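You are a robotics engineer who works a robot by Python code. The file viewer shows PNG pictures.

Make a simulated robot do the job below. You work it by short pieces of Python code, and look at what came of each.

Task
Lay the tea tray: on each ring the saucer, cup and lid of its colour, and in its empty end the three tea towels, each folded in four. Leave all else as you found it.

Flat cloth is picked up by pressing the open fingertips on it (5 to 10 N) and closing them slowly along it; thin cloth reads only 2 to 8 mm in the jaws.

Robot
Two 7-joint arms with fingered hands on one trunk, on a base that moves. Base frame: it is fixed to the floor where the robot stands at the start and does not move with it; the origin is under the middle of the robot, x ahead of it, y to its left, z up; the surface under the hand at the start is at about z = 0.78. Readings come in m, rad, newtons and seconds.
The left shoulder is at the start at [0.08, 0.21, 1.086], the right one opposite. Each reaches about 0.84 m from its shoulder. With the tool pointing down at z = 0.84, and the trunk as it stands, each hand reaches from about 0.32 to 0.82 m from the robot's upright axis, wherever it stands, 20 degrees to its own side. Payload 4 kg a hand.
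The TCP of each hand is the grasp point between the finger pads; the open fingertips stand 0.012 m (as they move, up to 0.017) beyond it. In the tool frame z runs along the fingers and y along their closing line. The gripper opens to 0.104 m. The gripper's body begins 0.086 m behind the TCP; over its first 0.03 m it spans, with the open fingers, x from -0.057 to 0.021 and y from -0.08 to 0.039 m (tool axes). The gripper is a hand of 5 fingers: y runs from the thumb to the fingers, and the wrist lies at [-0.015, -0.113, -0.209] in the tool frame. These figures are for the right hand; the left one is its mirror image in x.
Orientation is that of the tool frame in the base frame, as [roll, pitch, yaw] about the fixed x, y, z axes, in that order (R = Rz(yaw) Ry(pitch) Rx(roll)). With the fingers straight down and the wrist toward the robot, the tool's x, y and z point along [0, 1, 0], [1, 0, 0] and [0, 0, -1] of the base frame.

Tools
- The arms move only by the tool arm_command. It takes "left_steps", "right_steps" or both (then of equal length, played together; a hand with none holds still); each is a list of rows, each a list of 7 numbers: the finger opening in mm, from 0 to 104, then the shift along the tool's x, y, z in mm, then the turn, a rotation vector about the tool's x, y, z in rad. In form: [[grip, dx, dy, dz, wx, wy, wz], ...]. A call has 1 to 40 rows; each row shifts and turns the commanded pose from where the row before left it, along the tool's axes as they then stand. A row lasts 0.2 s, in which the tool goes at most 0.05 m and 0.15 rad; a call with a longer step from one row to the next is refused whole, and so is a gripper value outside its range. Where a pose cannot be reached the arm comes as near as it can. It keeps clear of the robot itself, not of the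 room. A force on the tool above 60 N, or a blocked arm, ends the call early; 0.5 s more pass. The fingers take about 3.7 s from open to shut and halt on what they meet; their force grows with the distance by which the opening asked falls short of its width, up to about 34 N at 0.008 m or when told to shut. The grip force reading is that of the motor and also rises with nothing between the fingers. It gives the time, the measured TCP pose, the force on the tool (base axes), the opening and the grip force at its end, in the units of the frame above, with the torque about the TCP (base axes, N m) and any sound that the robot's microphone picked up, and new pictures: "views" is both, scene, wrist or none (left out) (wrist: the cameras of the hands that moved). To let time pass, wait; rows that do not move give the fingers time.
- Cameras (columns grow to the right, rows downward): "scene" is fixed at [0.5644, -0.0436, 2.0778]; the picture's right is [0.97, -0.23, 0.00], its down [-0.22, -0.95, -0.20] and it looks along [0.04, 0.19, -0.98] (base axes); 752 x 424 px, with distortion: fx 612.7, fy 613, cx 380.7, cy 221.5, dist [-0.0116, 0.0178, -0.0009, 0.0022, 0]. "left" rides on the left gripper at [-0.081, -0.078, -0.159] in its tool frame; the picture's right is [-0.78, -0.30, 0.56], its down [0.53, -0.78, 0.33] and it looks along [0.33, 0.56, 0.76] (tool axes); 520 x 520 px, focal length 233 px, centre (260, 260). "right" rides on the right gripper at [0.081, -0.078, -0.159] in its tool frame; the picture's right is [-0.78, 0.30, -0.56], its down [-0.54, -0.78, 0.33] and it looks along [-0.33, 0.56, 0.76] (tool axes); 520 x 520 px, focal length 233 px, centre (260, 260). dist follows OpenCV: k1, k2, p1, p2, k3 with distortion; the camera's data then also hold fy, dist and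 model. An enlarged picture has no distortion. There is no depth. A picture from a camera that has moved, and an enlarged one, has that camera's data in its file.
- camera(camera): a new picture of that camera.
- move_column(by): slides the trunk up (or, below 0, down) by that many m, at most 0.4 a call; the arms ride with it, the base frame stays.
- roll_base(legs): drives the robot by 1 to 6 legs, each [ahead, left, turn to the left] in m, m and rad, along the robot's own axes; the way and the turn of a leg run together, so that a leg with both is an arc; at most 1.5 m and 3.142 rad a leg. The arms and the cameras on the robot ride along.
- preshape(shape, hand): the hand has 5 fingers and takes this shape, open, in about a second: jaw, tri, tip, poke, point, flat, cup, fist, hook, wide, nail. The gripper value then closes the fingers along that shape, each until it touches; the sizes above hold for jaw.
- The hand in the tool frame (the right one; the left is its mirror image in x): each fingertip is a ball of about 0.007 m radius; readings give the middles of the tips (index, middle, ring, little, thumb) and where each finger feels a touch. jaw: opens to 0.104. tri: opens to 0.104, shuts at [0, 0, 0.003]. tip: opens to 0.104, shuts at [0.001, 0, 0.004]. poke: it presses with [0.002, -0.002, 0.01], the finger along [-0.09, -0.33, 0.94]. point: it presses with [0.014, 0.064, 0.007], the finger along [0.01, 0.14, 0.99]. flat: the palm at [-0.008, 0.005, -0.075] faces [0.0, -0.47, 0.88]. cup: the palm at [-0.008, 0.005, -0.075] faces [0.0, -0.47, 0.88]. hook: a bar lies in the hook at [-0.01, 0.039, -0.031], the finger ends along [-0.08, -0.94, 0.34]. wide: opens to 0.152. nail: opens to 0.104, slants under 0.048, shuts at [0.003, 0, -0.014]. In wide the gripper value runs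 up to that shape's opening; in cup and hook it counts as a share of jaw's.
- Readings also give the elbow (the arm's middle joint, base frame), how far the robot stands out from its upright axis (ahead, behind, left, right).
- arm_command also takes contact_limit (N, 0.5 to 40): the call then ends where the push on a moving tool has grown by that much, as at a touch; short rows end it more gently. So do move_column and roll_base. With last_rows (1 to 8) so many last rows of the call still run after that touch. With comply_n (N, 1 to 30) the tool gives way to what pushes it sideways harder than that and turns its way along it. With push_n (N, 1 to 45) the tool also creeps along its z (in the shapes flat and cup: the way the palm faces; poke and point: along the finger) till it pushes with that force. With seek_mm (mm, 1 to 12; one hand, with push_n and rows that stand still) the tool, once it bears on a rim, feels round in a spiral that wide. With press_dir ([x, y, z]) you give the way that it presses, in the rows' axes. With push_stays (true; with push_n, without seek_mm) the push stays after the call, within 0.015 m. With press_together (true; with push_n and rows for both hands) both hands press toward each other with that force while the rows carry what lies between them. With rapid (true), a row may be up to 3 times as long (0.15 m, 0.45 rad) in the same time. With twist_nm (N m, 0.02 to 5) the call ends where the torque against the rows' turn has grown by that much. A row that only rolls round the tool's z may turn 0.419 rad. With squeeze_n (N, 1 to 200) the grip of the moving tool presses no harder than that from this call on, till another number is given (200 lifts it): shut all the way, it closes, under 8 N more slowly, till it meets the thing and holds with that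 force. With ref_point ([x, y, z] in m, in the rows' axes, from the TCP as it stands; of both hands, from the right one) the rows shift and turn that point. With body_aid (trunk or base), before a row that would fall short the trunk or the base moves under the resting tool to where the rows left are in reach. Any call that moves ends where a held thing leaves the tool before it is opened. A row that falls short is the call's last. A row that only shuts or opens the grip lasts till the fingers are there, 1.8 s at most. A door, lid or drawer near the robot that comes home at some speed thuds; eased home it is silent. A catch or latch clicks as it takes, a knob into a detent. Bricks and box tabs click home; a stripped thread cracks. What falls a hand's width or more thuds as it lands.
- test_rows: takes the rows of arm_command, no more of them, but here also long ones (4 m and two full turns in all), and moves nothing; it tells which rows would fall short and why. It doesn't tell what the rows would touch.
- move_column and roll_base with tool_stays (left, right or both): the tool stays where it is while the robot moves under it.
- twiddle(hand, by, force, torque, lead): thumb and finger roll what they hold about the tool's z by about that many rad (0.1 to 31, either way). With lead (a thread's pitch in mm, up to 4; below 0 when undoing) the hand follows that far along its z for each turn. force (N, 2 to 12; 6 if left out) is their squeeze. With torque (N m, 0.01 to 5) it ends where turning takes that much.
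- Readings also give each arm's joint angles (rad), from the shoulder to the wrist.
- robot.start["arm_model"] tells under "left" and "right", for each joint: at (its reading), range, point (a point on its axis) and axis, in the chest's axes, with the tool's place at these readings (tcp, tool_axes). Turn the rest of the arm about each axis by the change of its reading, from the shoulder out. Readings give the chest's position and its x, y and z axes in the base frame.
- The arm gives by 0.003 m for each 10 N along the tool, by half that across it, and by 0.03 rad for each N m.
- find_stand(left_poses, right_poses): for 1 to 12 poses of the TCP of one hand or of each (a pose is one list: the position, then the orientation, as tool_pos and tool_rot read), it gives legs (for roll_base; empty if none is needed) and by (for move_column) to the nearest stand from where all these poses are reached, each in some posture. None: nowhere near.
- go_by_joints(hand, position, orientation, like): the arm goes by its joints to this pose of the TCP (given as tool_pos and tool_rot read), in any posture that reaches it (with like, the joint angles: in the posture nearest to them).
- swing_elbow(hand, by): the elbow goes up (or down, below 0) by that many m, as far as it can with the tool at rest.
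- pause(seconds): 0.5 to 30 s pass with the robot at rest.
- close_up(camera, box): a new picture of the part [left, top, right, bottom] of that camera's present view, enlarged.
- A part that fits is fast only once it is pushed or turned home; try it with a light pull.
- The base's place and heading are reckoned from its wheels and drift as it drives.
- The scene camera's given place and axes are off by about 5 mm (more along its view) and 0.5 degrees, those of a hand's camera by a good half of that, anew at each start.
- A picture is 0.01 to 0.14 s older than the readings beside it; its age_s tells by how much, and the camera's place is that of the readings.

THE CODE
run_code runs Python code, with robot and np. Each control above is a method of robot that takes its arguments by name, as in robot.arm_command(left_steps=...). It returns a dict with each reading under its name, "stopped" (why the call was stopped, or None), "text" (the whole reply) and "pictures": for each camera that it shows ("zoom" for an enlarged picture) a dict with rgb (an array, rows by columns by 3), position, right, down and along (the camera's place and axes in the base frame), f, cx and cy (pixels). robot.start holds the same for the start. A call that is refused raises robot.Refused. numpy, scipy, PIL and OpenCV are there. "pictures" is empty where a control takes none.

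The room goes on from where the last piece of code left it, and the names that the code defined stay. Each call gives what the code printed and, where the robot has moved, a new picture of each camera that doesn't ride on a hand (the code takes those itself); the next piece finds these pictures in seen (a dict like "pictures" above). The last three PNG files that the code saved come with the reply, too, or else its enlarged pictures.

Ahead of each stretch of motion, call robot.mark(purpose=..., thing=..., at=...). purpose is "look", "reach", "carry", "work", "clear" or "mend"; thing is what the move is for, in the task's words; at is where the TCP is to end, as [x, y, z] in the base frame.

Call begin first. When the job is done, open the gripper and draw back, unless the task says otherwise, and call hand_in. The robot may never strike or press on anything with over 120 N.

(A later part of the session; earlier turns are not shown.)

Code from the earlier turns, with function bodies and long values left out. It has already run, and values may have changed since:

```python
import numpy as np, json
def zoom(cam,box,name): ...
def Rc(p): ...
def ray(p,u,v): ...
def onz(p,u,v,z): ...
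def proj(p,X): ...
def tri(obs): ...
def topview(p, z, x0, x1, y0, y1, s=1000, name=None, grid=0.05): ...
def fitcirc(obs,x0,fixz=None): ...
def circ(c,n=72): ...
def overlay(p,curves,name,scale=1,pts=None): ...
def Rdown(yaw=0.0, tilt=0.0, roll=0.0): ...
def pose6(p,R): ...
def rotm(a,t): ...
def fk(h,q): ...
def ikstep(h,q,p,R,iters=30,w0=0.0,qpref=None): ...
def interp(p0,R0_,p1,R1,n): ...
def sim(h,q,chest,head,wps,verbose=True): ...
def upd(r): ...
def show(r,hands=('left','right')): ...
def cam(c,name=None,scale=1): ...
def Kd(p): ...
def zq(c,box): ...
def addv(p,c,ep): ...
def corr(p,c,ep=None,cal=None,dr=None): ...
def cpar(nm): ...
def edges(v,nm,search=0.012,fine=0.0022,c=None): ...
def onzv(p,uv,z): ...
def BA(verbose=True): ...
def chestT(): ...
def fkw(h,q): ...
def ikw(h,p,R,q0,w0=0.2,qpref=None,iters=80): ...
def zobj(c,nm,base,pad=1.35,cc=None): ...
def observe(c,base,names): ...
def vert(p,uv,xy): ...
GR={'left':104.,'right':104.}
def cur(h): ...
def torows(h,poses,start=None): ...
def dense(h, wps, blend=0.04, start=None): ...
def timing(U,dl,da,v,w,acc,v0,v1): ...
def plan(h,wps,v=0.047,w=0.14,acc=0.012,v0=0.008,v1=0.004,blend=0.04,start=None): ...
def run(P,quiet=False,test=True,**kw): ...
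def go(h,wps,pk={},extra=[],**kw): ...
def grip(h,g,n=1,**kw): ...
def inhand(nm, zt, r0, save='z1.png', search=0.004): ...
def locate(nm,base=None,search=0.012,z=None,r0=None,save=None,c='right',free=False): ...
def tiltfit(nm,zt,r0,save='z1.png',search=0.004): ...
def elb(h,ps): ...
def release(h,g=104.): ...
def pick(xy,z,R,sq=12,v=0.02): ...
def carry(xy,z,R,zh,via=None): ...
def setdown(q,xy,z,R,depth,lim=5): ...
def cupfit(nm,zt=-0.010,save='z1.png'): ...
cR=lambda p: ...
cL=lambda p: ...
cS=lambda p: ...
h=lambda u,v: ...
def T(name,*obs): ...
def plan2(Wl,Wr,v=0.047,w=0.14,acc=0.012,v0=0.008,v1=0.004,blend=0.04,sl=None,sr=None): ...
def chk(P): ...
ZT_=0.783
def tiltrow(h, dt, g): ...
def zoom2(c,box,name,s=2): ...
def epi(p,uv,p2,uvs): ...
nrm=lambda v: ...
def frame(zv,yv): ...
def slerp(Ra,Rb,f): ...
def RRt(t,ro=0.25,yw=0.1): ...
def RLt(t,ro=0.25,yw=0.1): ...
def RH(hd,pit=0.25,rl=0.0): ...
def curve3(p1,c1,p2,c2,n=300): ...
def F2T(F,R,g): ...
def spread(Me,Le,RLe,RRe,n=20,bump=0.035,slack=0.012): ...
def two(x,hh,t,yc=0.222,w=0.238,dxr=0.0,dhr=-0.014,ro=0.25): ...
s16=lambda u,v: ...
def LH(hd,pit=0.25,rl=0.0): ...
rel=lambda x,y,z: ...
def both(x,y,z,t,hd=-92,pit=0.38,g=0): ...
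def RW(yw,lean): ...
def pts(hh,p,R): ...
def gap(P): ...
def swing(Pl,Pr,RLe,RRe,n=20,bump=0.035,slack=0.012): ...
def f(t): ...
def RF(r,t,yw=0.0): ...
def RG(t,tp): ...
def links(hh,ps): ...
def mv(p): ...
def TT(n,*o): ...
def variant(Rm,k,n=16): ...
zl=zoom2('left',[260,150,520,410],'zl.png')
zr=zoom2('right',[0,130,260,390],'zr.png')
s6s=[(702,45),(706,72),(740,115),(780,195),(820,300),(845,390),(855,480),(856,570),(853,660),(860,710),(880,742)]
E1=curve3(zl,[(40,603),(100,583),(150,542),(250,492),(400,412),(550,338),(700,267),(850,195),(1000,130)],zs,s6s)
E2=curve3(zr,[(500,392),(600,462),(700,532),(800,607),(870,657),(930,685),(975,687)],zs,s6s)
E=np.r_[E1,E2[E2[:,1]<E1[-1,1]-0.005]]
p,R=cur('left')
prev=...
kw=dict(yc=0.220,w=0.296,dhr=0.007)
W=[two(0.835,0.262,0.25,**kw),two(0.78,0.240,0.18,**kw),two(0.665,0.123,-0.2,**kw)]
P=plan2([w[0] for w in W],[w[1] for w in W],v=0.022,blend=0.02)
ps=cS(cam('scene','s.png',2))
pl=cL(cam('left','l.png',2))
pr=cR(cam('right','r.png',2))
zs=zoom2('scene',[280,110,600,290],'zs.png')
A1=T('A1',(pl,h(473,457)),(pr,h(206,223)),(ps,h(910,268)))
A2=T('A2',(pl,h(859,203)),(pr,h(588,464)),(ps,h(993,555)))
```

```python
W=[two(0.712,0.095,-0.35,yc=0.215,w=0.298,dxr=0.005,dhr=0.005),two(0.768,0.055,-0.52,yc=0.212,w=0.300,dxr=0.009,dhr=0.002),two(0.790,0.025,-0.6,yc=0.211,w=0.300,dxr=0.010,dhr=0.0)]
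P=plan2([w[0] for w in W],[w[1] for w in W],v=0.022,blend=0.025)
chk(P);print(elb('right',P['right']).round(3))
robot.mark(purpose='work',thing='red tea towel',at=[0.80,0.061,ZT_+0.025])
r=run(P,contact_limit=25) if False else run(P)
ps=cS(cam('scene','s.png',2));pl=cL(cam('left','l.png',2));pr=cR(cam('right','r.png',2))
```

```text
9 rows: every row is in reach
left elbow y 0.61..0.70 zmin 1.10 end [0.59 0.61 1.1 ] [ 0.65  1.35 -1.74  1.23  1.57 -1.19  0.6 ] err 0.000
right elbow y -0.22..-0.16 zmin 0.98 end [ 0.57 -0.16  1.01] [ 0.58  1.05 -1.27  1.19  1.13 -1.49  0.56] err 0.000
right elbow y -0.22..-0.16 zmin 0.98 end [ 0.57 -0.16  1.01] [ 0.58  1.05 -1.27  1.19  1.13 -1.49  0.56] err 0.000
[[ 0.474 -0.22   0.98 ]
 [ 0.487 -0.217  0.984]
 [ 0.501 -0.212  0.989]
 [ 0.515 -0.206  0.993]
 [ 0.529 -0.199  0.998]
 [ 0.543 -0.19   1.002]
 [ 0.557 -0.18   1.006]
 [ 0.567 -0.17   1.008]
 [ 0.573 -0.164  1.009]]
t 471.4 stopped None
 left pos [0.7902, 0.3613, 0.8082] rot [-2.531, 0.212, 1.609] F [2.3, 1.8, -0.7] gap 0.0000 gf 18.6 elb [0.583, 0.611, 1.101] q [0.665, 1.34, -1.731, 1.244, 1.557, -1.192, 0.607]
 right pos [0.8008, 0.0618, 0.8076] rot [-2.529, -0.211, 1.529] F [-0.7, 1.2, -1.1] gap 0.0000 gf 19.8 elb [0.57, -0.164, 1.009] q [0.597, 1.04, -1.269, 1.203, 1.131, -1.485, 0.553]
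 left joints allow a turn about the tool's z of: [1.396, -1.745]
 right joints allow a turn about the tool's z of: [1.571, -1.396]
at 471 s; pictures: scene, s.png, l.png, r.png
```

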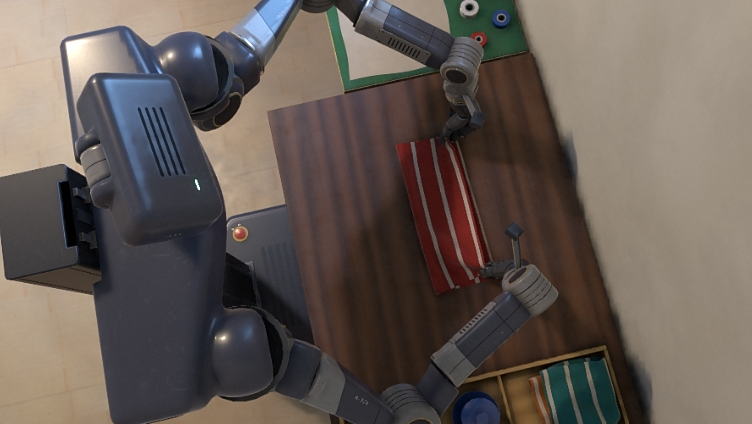

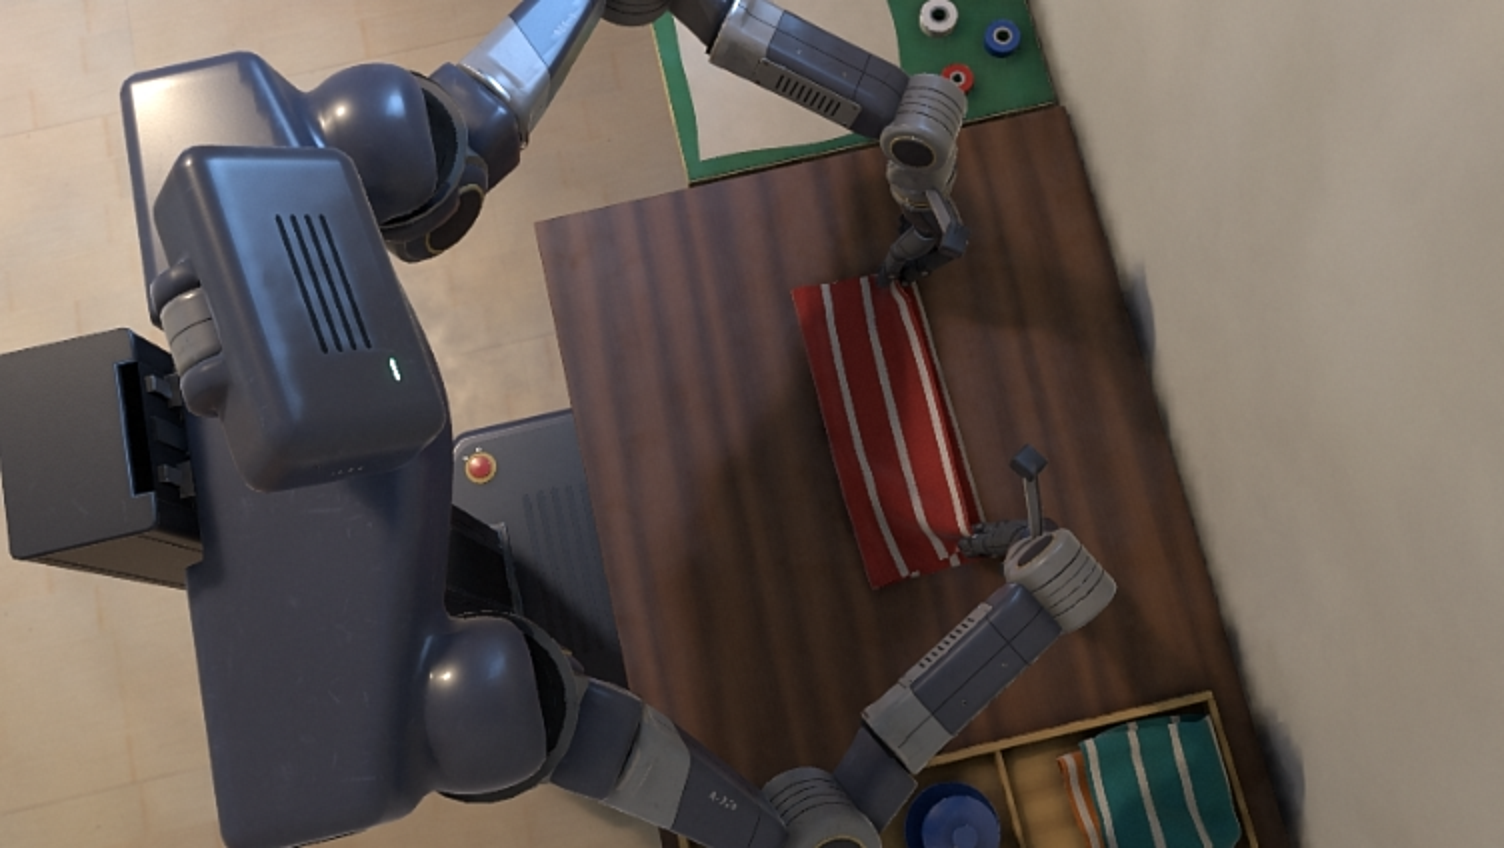

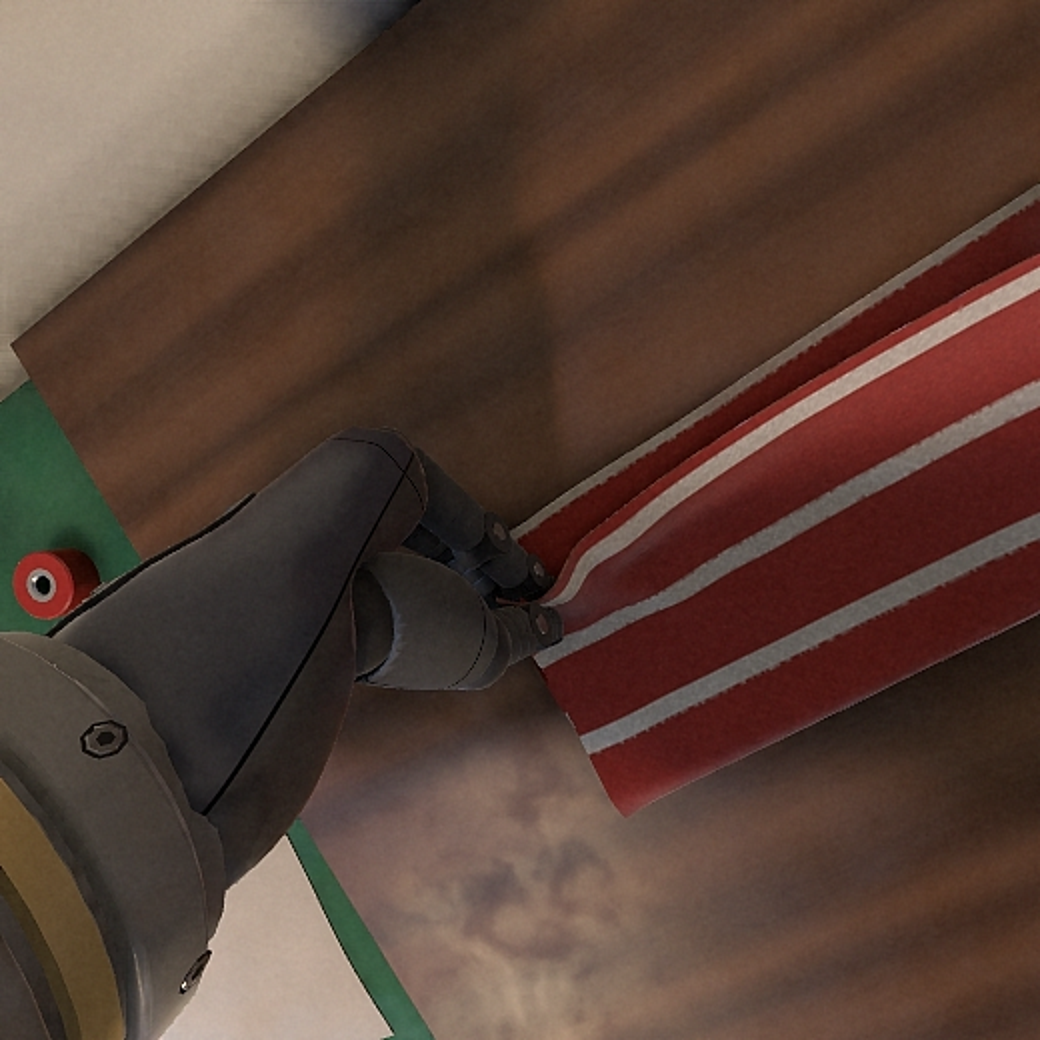

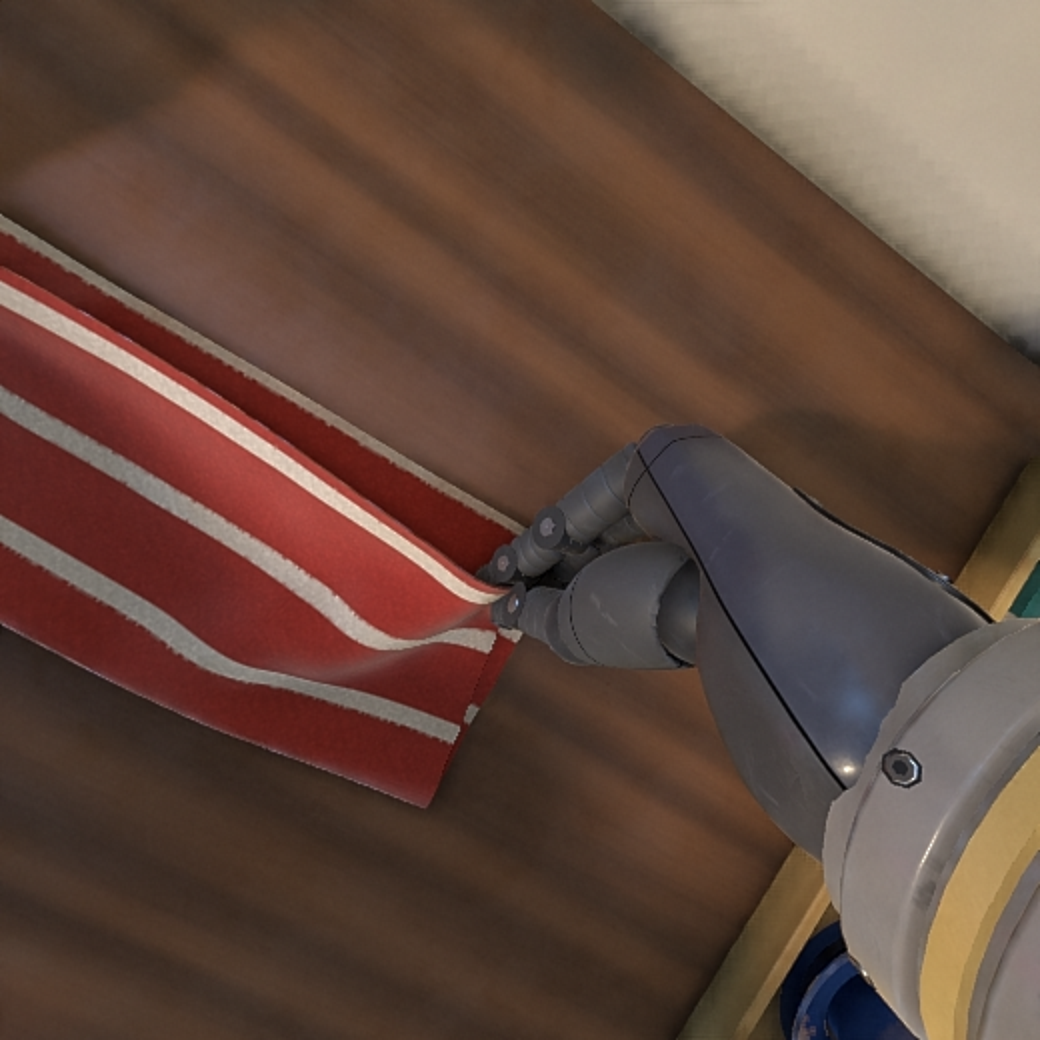

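```python
zs=zoom2('scene',[290,120,610,300],'zs.png')
_=topview(zs,ZT_+0.004,0.64,0.88,0.02,0.42,s=2500,name='top.png',grid=0.02)
T('foldL',(pl,h(627,817)),(ps,h(792,291)));T('foldR',(pr,h(428,808)),(ps,h(873,589)))
T('s4L',(pl,h(587,745)),(ps,h(826,285)));T('s4R',(pr,h(458,734)),(ps,h(905,576)))
T('s5L',(pl,h(541,660)),(ps,h(865,278)));T('s5R',(pr,h(492,641)),(ps,h(947,558)))
```

```text
foldL [0.6852 0.3768 0.786 ] [0.0011, 0.0011]
foldR [0.6931 0.037  0.7818] [0.0008, 0.0008]
s4L [0.7231 0.3745 0.7874] [0.0011, 0.0011]
s4R [0.7295 0.0429 0.7799] [0.0007, 0.0007]
s5L [0.7668 0.3719 0.788 ] [0.0007, 0.0007]
s5R [0.7766 0.0521 0.7818] [0.0005, 0.0005]
at 471 s; pictures: zs.png, top.png
```

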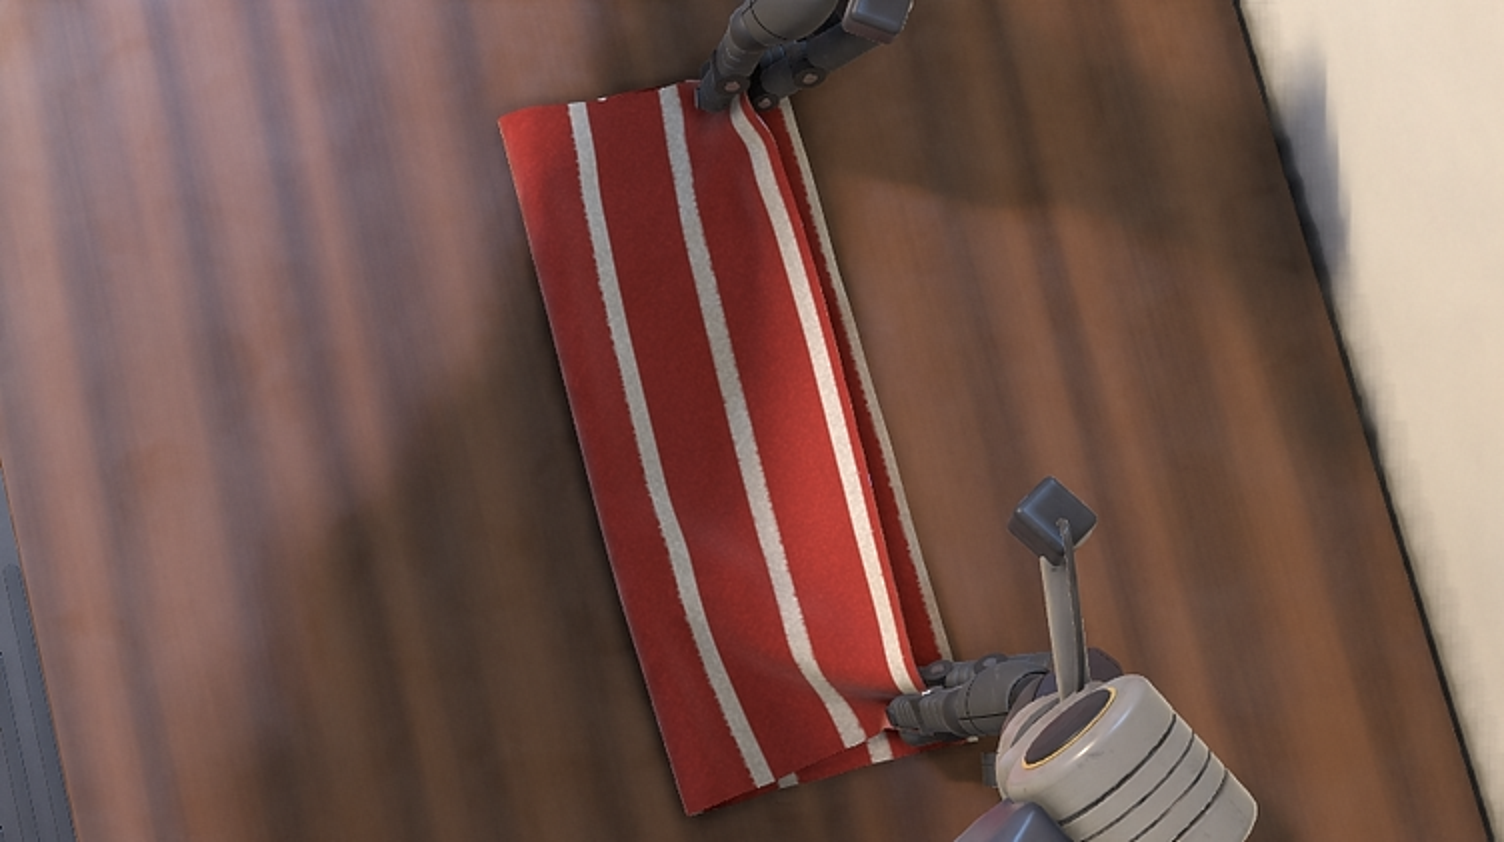

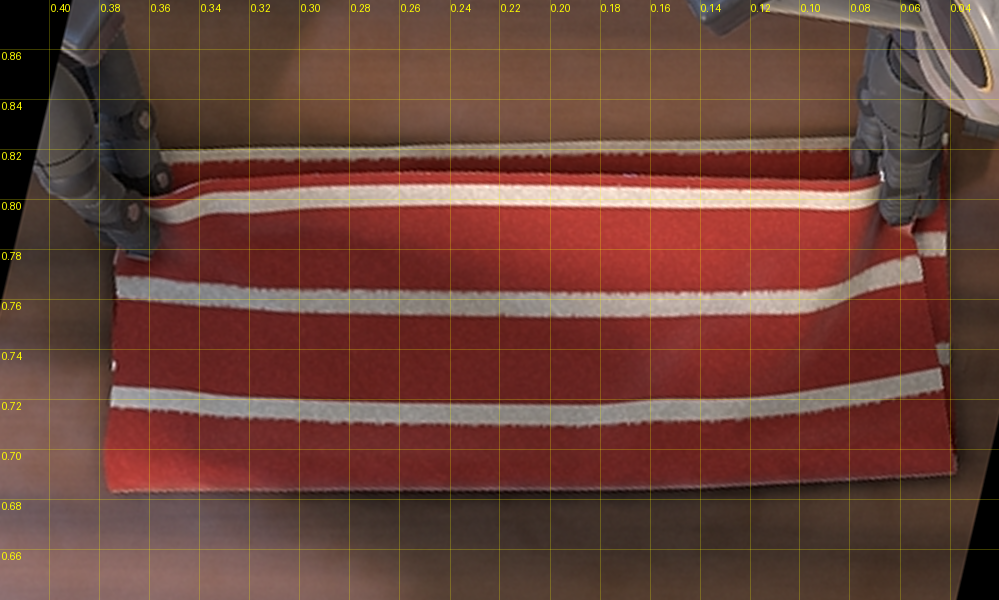

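```python
pl_,Rl_=cur('left');pr_,Rr_=cur('right')
a=pl_+[0.005,0.0,-0.001];b=pr_+[0.003,-0.006,-0.001]
P={'left':[(a,Rl_,0),(a,Rl_,22)],'right':[(b,Rr_,0),(b,Rr_,22)]}
robot.mark(purpose='clear',thing='red tea towel',at=[0.85,0.05,0.85])
r=run(P)
Wl=[(a+[0.03,0.003,0.010],Rl_,26),(a+[0.05,0.025,0.05],RLt(-0.45),34)]
Wr=[(b+[0.03,-0.003,0.010],Rr_,26),(b+[0.045,0.0,0.05],Rdown(0.3,-0.45,0.2),34)]
P=plan2(Wl,Wr,v=0.025,blend=0.012);chk(P)
r=run(P)
ps=cS(cam('scene','s.png',2));pl=cL(cam('left','l.png',2));pr=cR(cam('right','r.png',2))
```

```text
t 472.9 stopped None
 left pos [0.7955, 0.3611, 0.807] rot [-2.524, 0.211, 1.612] F [2.2, 2.1, 0.5] gap 0.0231 gf 0.0 elb [0.586, 0.607, 1.1] q [0.644, 1.337, -1.724, 1.208, 1.564, -1.201, 0.59]
 right pos [0.8036, 0.0559, 0.8072] rot [-2.529, -0.211, 1.529] F [-0.8, 0.7, -0.5] gap 0.0231 gf 0.1 elb [0.569, -0.165, 1.01] q [0.6, 1.042, -1.264, 1.187, 1.133, -1.485, 0.534]
 left joints allow a turn about the tool's z of: [1.396, -1.745]
 right joints allow a turn about the tool's z of: [1.571, -1.396]
5 rows: every row is in reach
left elbow y 0.59..0.61 zmin 1.10 end [0.58 0.61 1.12] [ 0.68  1.42 -1.65  1.17  1.57 -1.17  0.51] err 0.000
right elbow y -0.16..-0.15 zmin 1.02 end [ 0.6  -0.16  1.04] [ 0.52  1.17 -1.21  1.11  1.17 -1.46  0.3 ] err 0.000
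t 474.5 stopped None
 left pos [0.8446, 0.3865, 0.8577] rot [-2.681, 0.224, 1.578] F [1.7, 1.4, -0.3] gap 0.0336 gf 0.1 elb [0.583, 0.618, 1.126] q [0.681, 1.435, -1.66, 1.19, 1.581, -1.164, 0.515]
 right pos [0.8492, 0.0556, 0.8568] rot [-2.685, -0.178, 1.783] F [0.3, 0.7, -0.9] gap 0.0327 gf 0.1 elb [0.596, -0.159, 1.042] q [0.527, 1.171, -1.208, 1.126, 1.166, -1.464, 0.304]
 left joints allow a turn about the tool's z of: [1.396, -1.745]
 right joints allow a turn about the tool's z of: [1.745, -1.222]
at 474 s; pictures: scene, s.png, l.png, r.png
```

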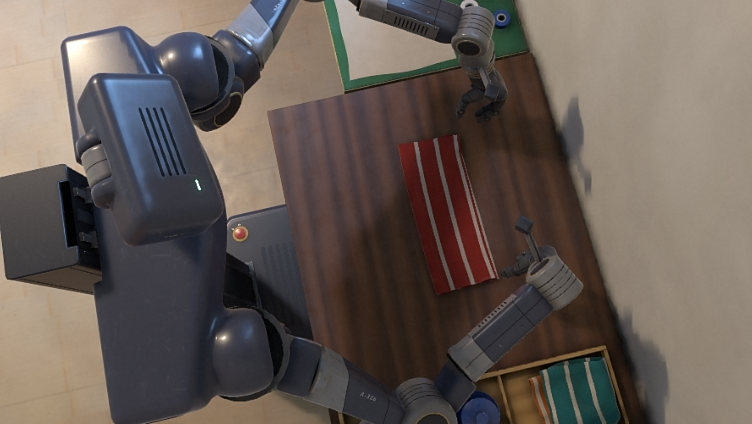

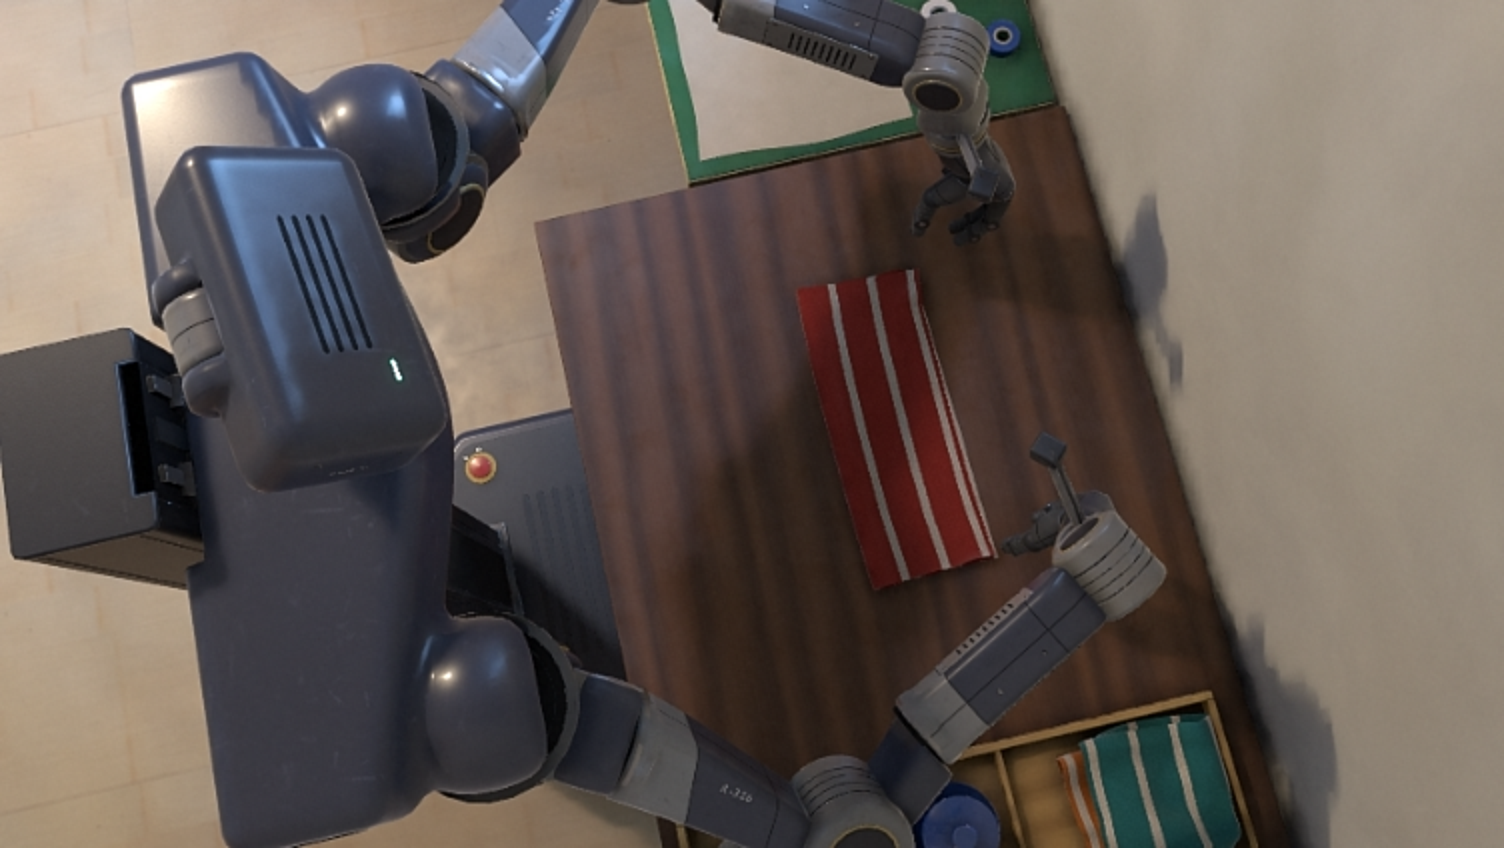

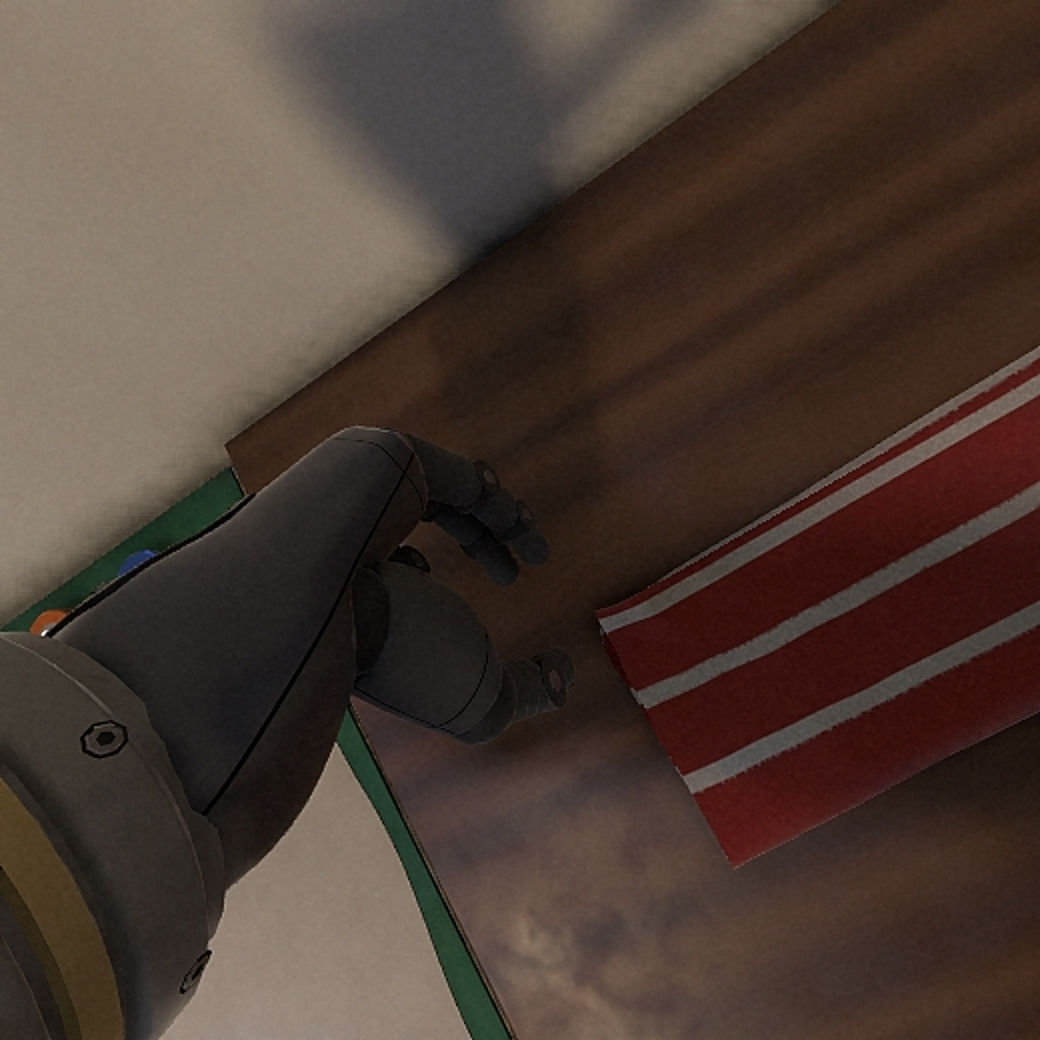

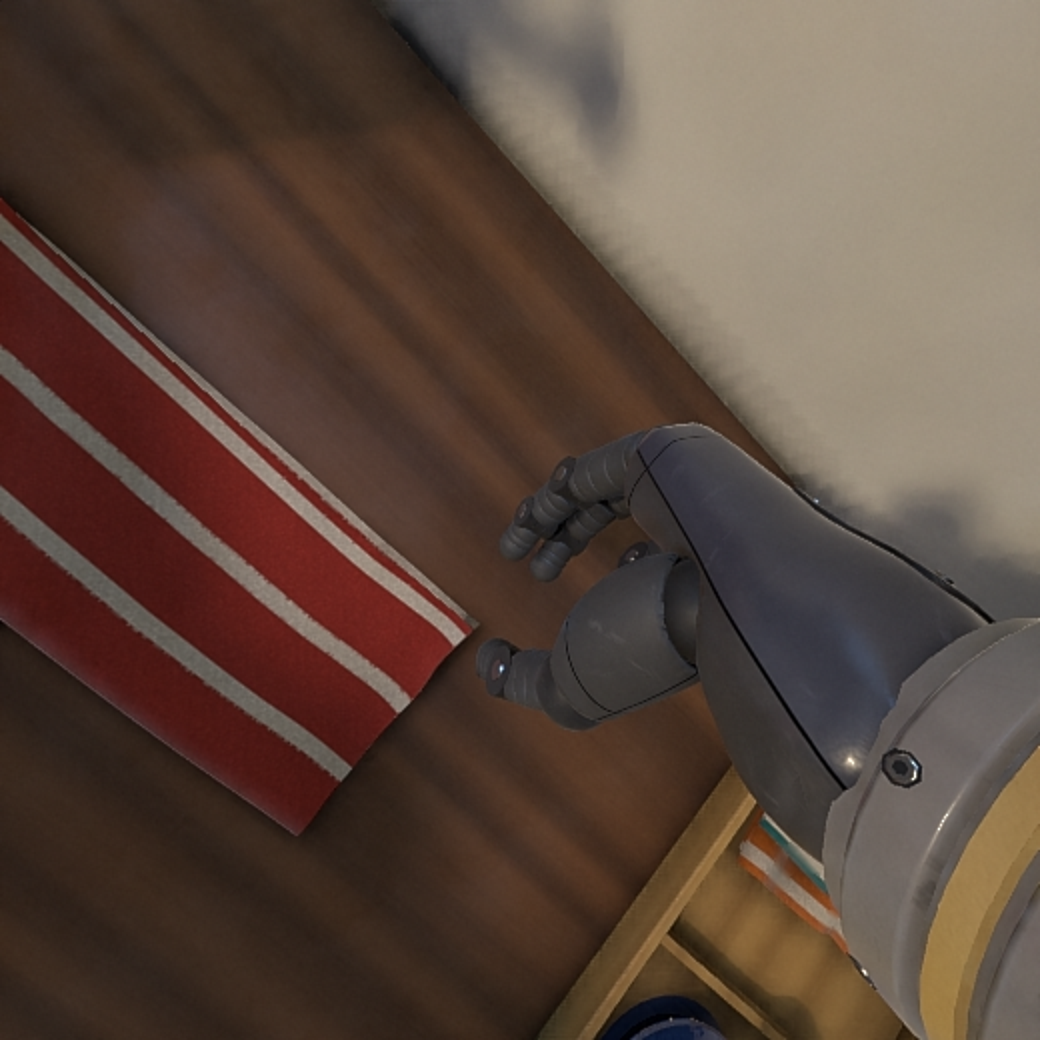

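```python
zs=zoom2('scene',[290,120,610,300],'zs.png')
_=topview(zs,ZT_+0.004,0.64,0.88,0.02,0.42,s=2500,name='top.png',grid=0.02)
C=[T('foldL',(pl,h(735,867)),(ps,h(797,289))),T('foldR',(pr,h(299,836)),(ps,h(876,590))),T('cL',(pl,h(595,612)),(ps,h(916,269))),T('cR',(pr,h(476,628)),(ps,h(996,555)))]
print(np.mean(C,0))
```

```text
foldL [0.6901 0.3745 0.7944] [0.0006, 0.0006]
foldR [0.6953 0.0359 0.7842] [0.0001, 0.0001]
cL [0.8256 0.3701 0.782 ] [0.0003, 0.0003]
cR [0.8283 0.0421 0.7857] [0.0012, 0.0012]
[0.75981954 0.2056311  0.78658424]
at 474 s; pictures: zs.png, top.png
```

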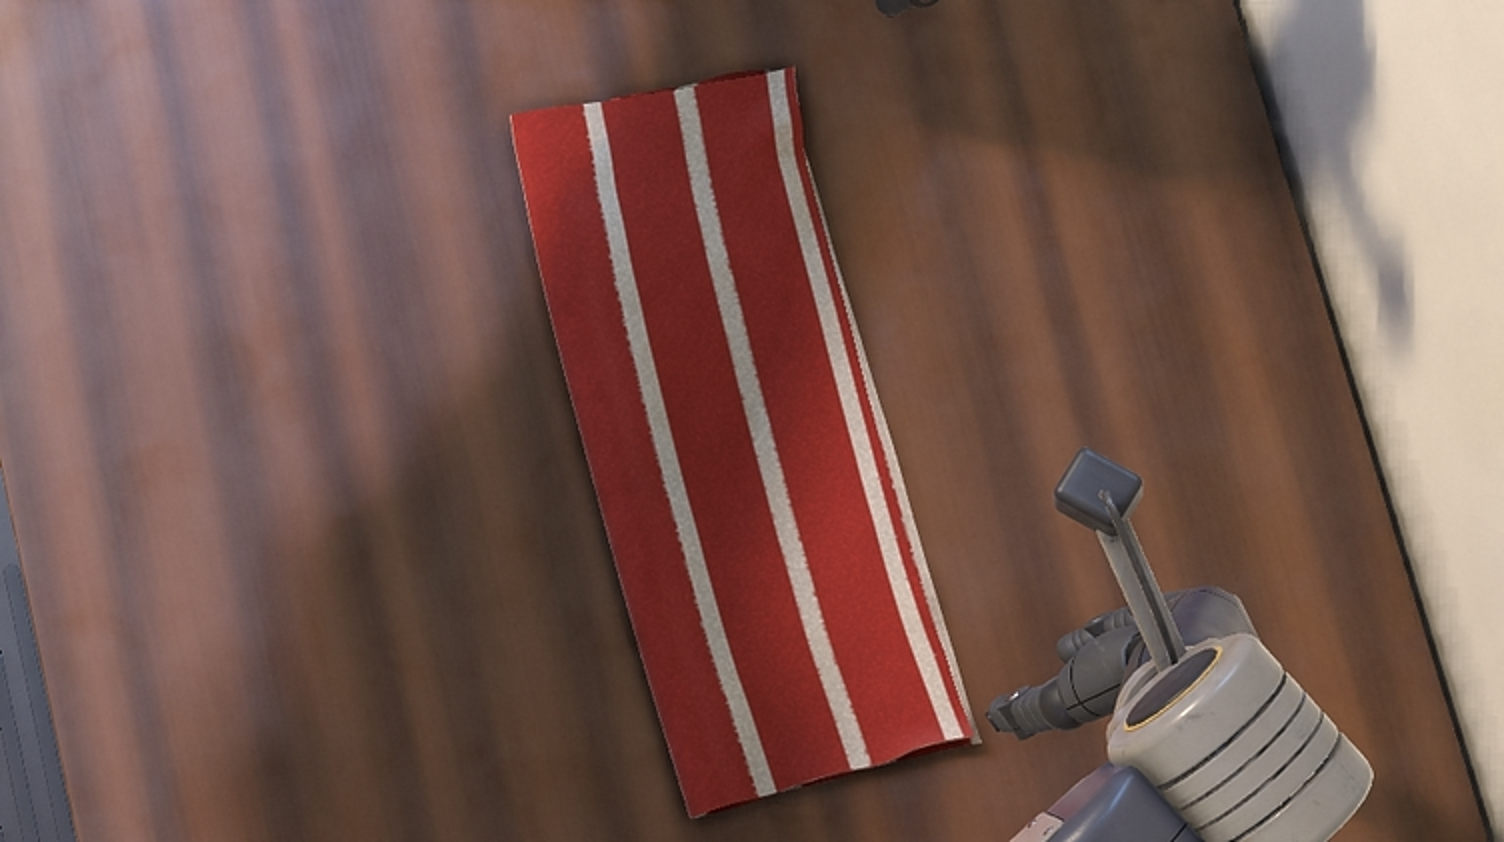

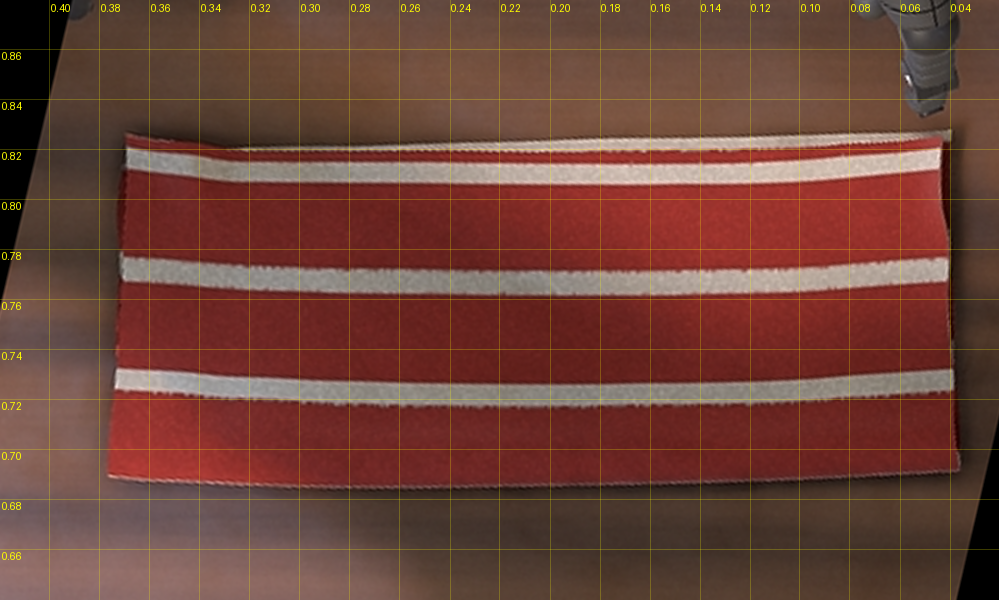

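```python
import linecache
Rm=Rdown(1.58,0.02);C=np.array([0.751,0.2080,0.7985])
robot.mark(purpose='reach',thing='red tea towel (middle, for the second fold)',at=C.round(3).tolist())
p,R0=cur('right')
P={'right':plan('right',[(C+[0.005,-0.008,0.045],slerp(R0,Rm,0.93),54),(C,Rm,56)],w=0.13,v1=0.003,blend=0.03)};chk(P)
lp=cur('left');print(gap({'left':[lp]*len(P['right']),'right':P['right']}))
r=run(P)
r=upd(robot.arm_command(right_steps=[[56,0,0,0,0,0,0]]*6,push_n=9,squeeze_n=22));show(r,['right']);print(r['right_fingertips'],r.get('right_touch'))
R=cam('right','r.png',2);L=cam('left','l.png',2)
```

```text
15 rows: every row is in reach
right elbow y -0.16..-0.13 zmin 0.97 end [ 0.57 -0.13  0.97] [ 0.48  0.89 -1.32  1.37  1.36 -1.18 -0.88] err 0.000
0.16846162856764343
t 477.9 stopped None
 right pos [0.7513, 0.2085, 0.7985] rot [3.119, -0.002, -3.136] F [0.6, -0.4, 0.1] gap 0.0546 gf 0.0 elb [0.563, -0.131, 0.974] q [0.492, 0.895, -1.326, 1.381, 1.36, -1.178, -0.878]
 right joints allow a turn about the tool's z of: [2.443, -2.269]
t 479.3 stopped None
 right pos [0.7513, 0.2091, 0.7928] rot [3.124, 0.002, -3.138] F [0.9, 1.0, 9.5] gap 0.0561 gf 0.0 elb [0.563, -0.13, 0.972] q [0.487, 0.888, -1.33, 1.368, 1.349, -1.169, -0.885]
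 left_mean force: [1.57, 2.08, -0.54]
 right_mean force: [0.41, 0.42, 6.36]
 right joints allow a turn about the tool's z of: [2.618, -2.269]
[[0.0092, 0.0345, 0.0039], [-0.0089, 0.0356, 0.004], [-0.0255, -0.0066, -0.056], [-0.0372, -0.0082, -0.0619], [0.0001, -0.0366, 0.003]] None
at 479 s; pictures: scene, r.png, l.png
```

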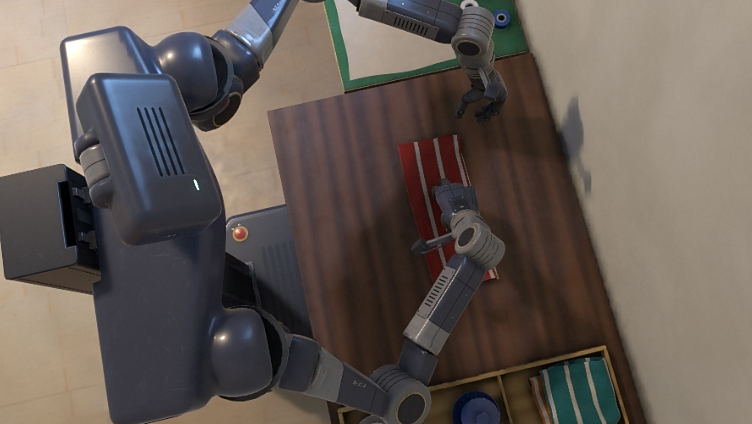

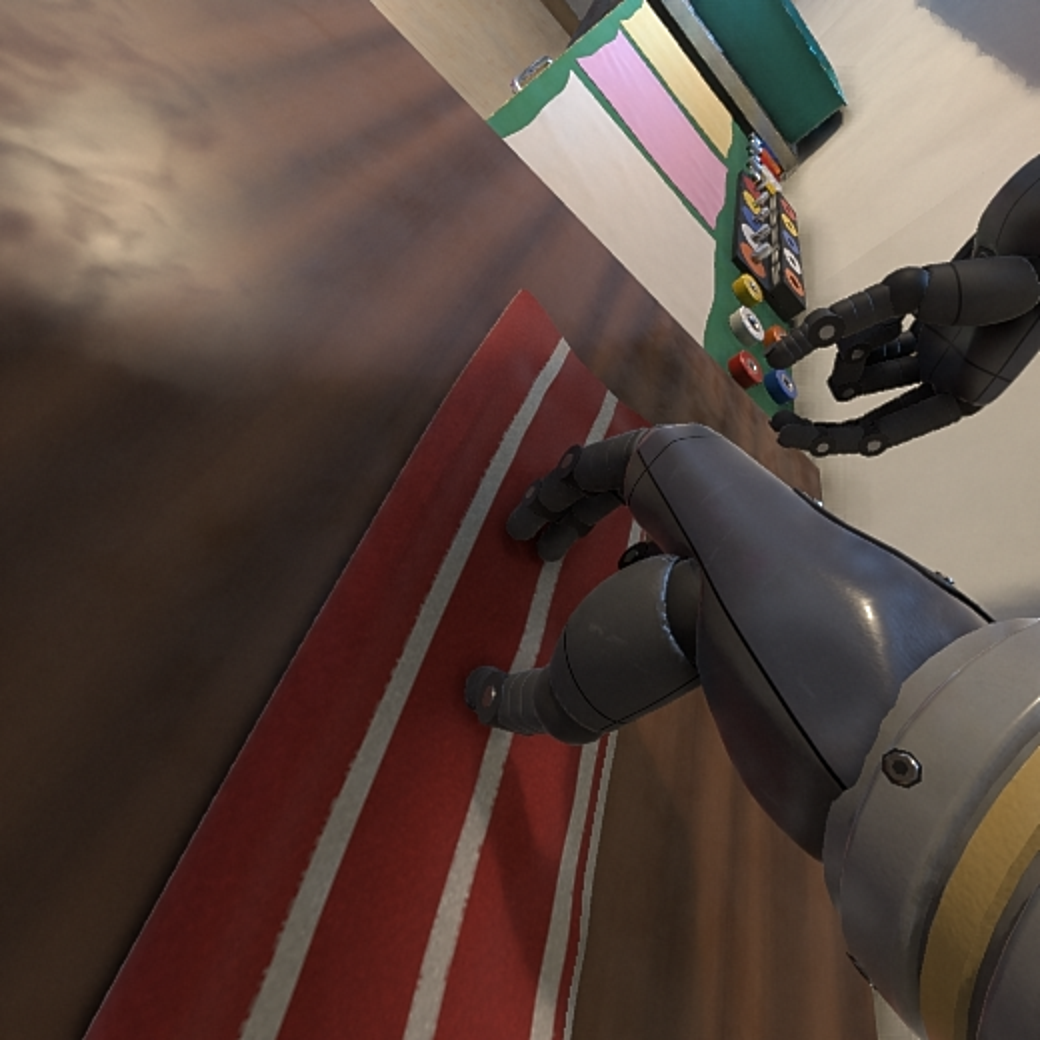

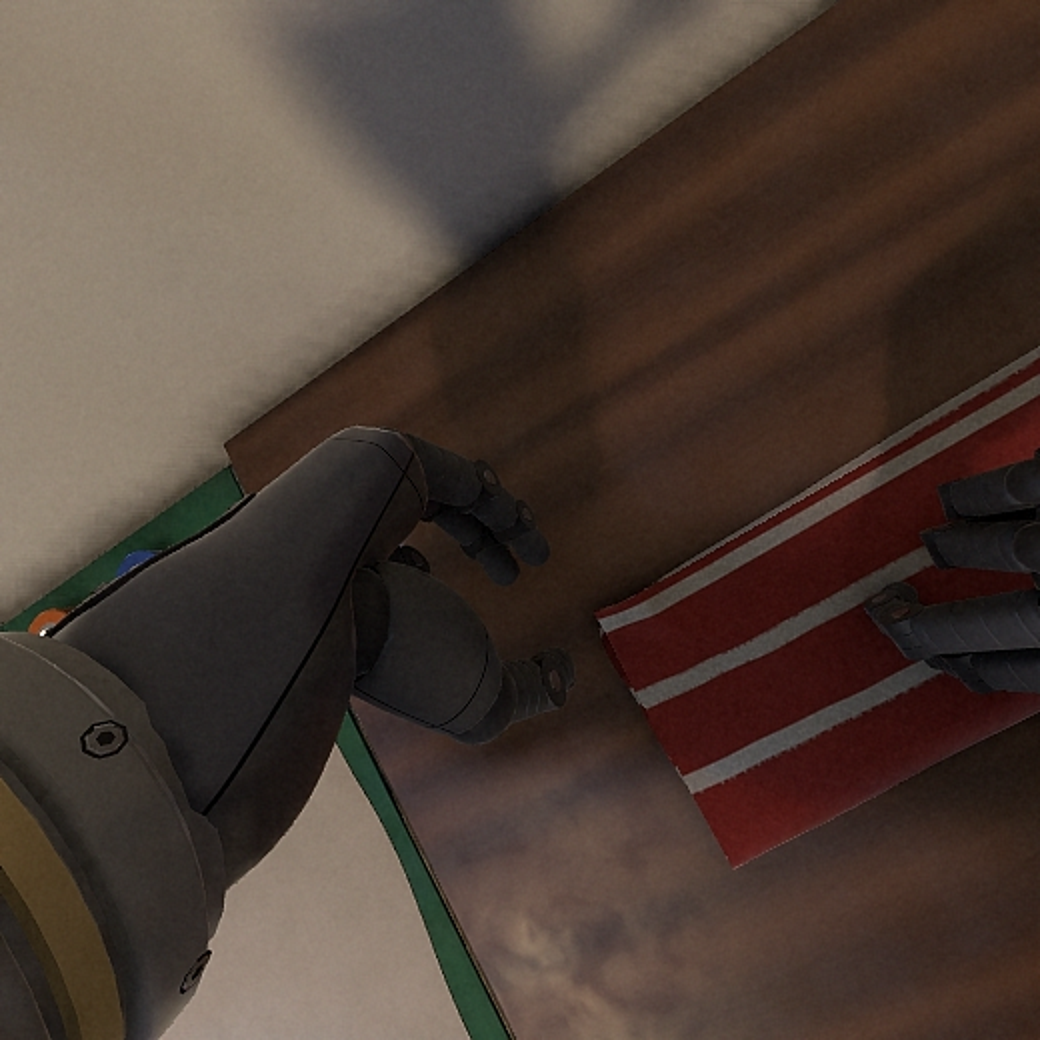

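```python
robot.mark(purpose='work',thing='red tea towel (pinch the middle, second fold)',at=[0.751,0.208,0.99])
r=upd(robot.arm_command(right_steps=[[g,0,0,0,0,0,0] for g in (52,48,44,40,36,32,28,24,20,16,16)],push_n=9));GR['right']=16;show(r,['right']);print(r['right_fingertips'])
R=cam('right','r.png',2);L=cam('left','l.png',2);zs=zoom2('scene',[290,120,610,300],'zs.png')
```

```text
t 485.0 stopped None
 right pos [0.7516, 0.2104, 0.7923] rot [3.115, 0.002, -3.138] F [0.4, 2.0, 11.0] gap 0.0168 gf 0.0 elb [0.561, -0.129, 0.97] q [0.487, 0.88, -1.325, 1.365, 1.351, -1.166, -0.894]
 left_mean force: [1.19, 1.55, -0.89]
 right_mean force: [0.21, 1.63, 8.77]
 right joints allow a turn about the tool's z of: [2.618, -2.269]
[[0.0094, 0.0153, 0.0047], [-0.0096, 0.015, 0.0041], [-0.0251, -0.0079, -0.0564], [-0.0372, -0.0082, -0.0619], [0.0001, -0.0153, 0.002]]
at 485 s; pictures: scene, r.png, l.png, zs.png
```

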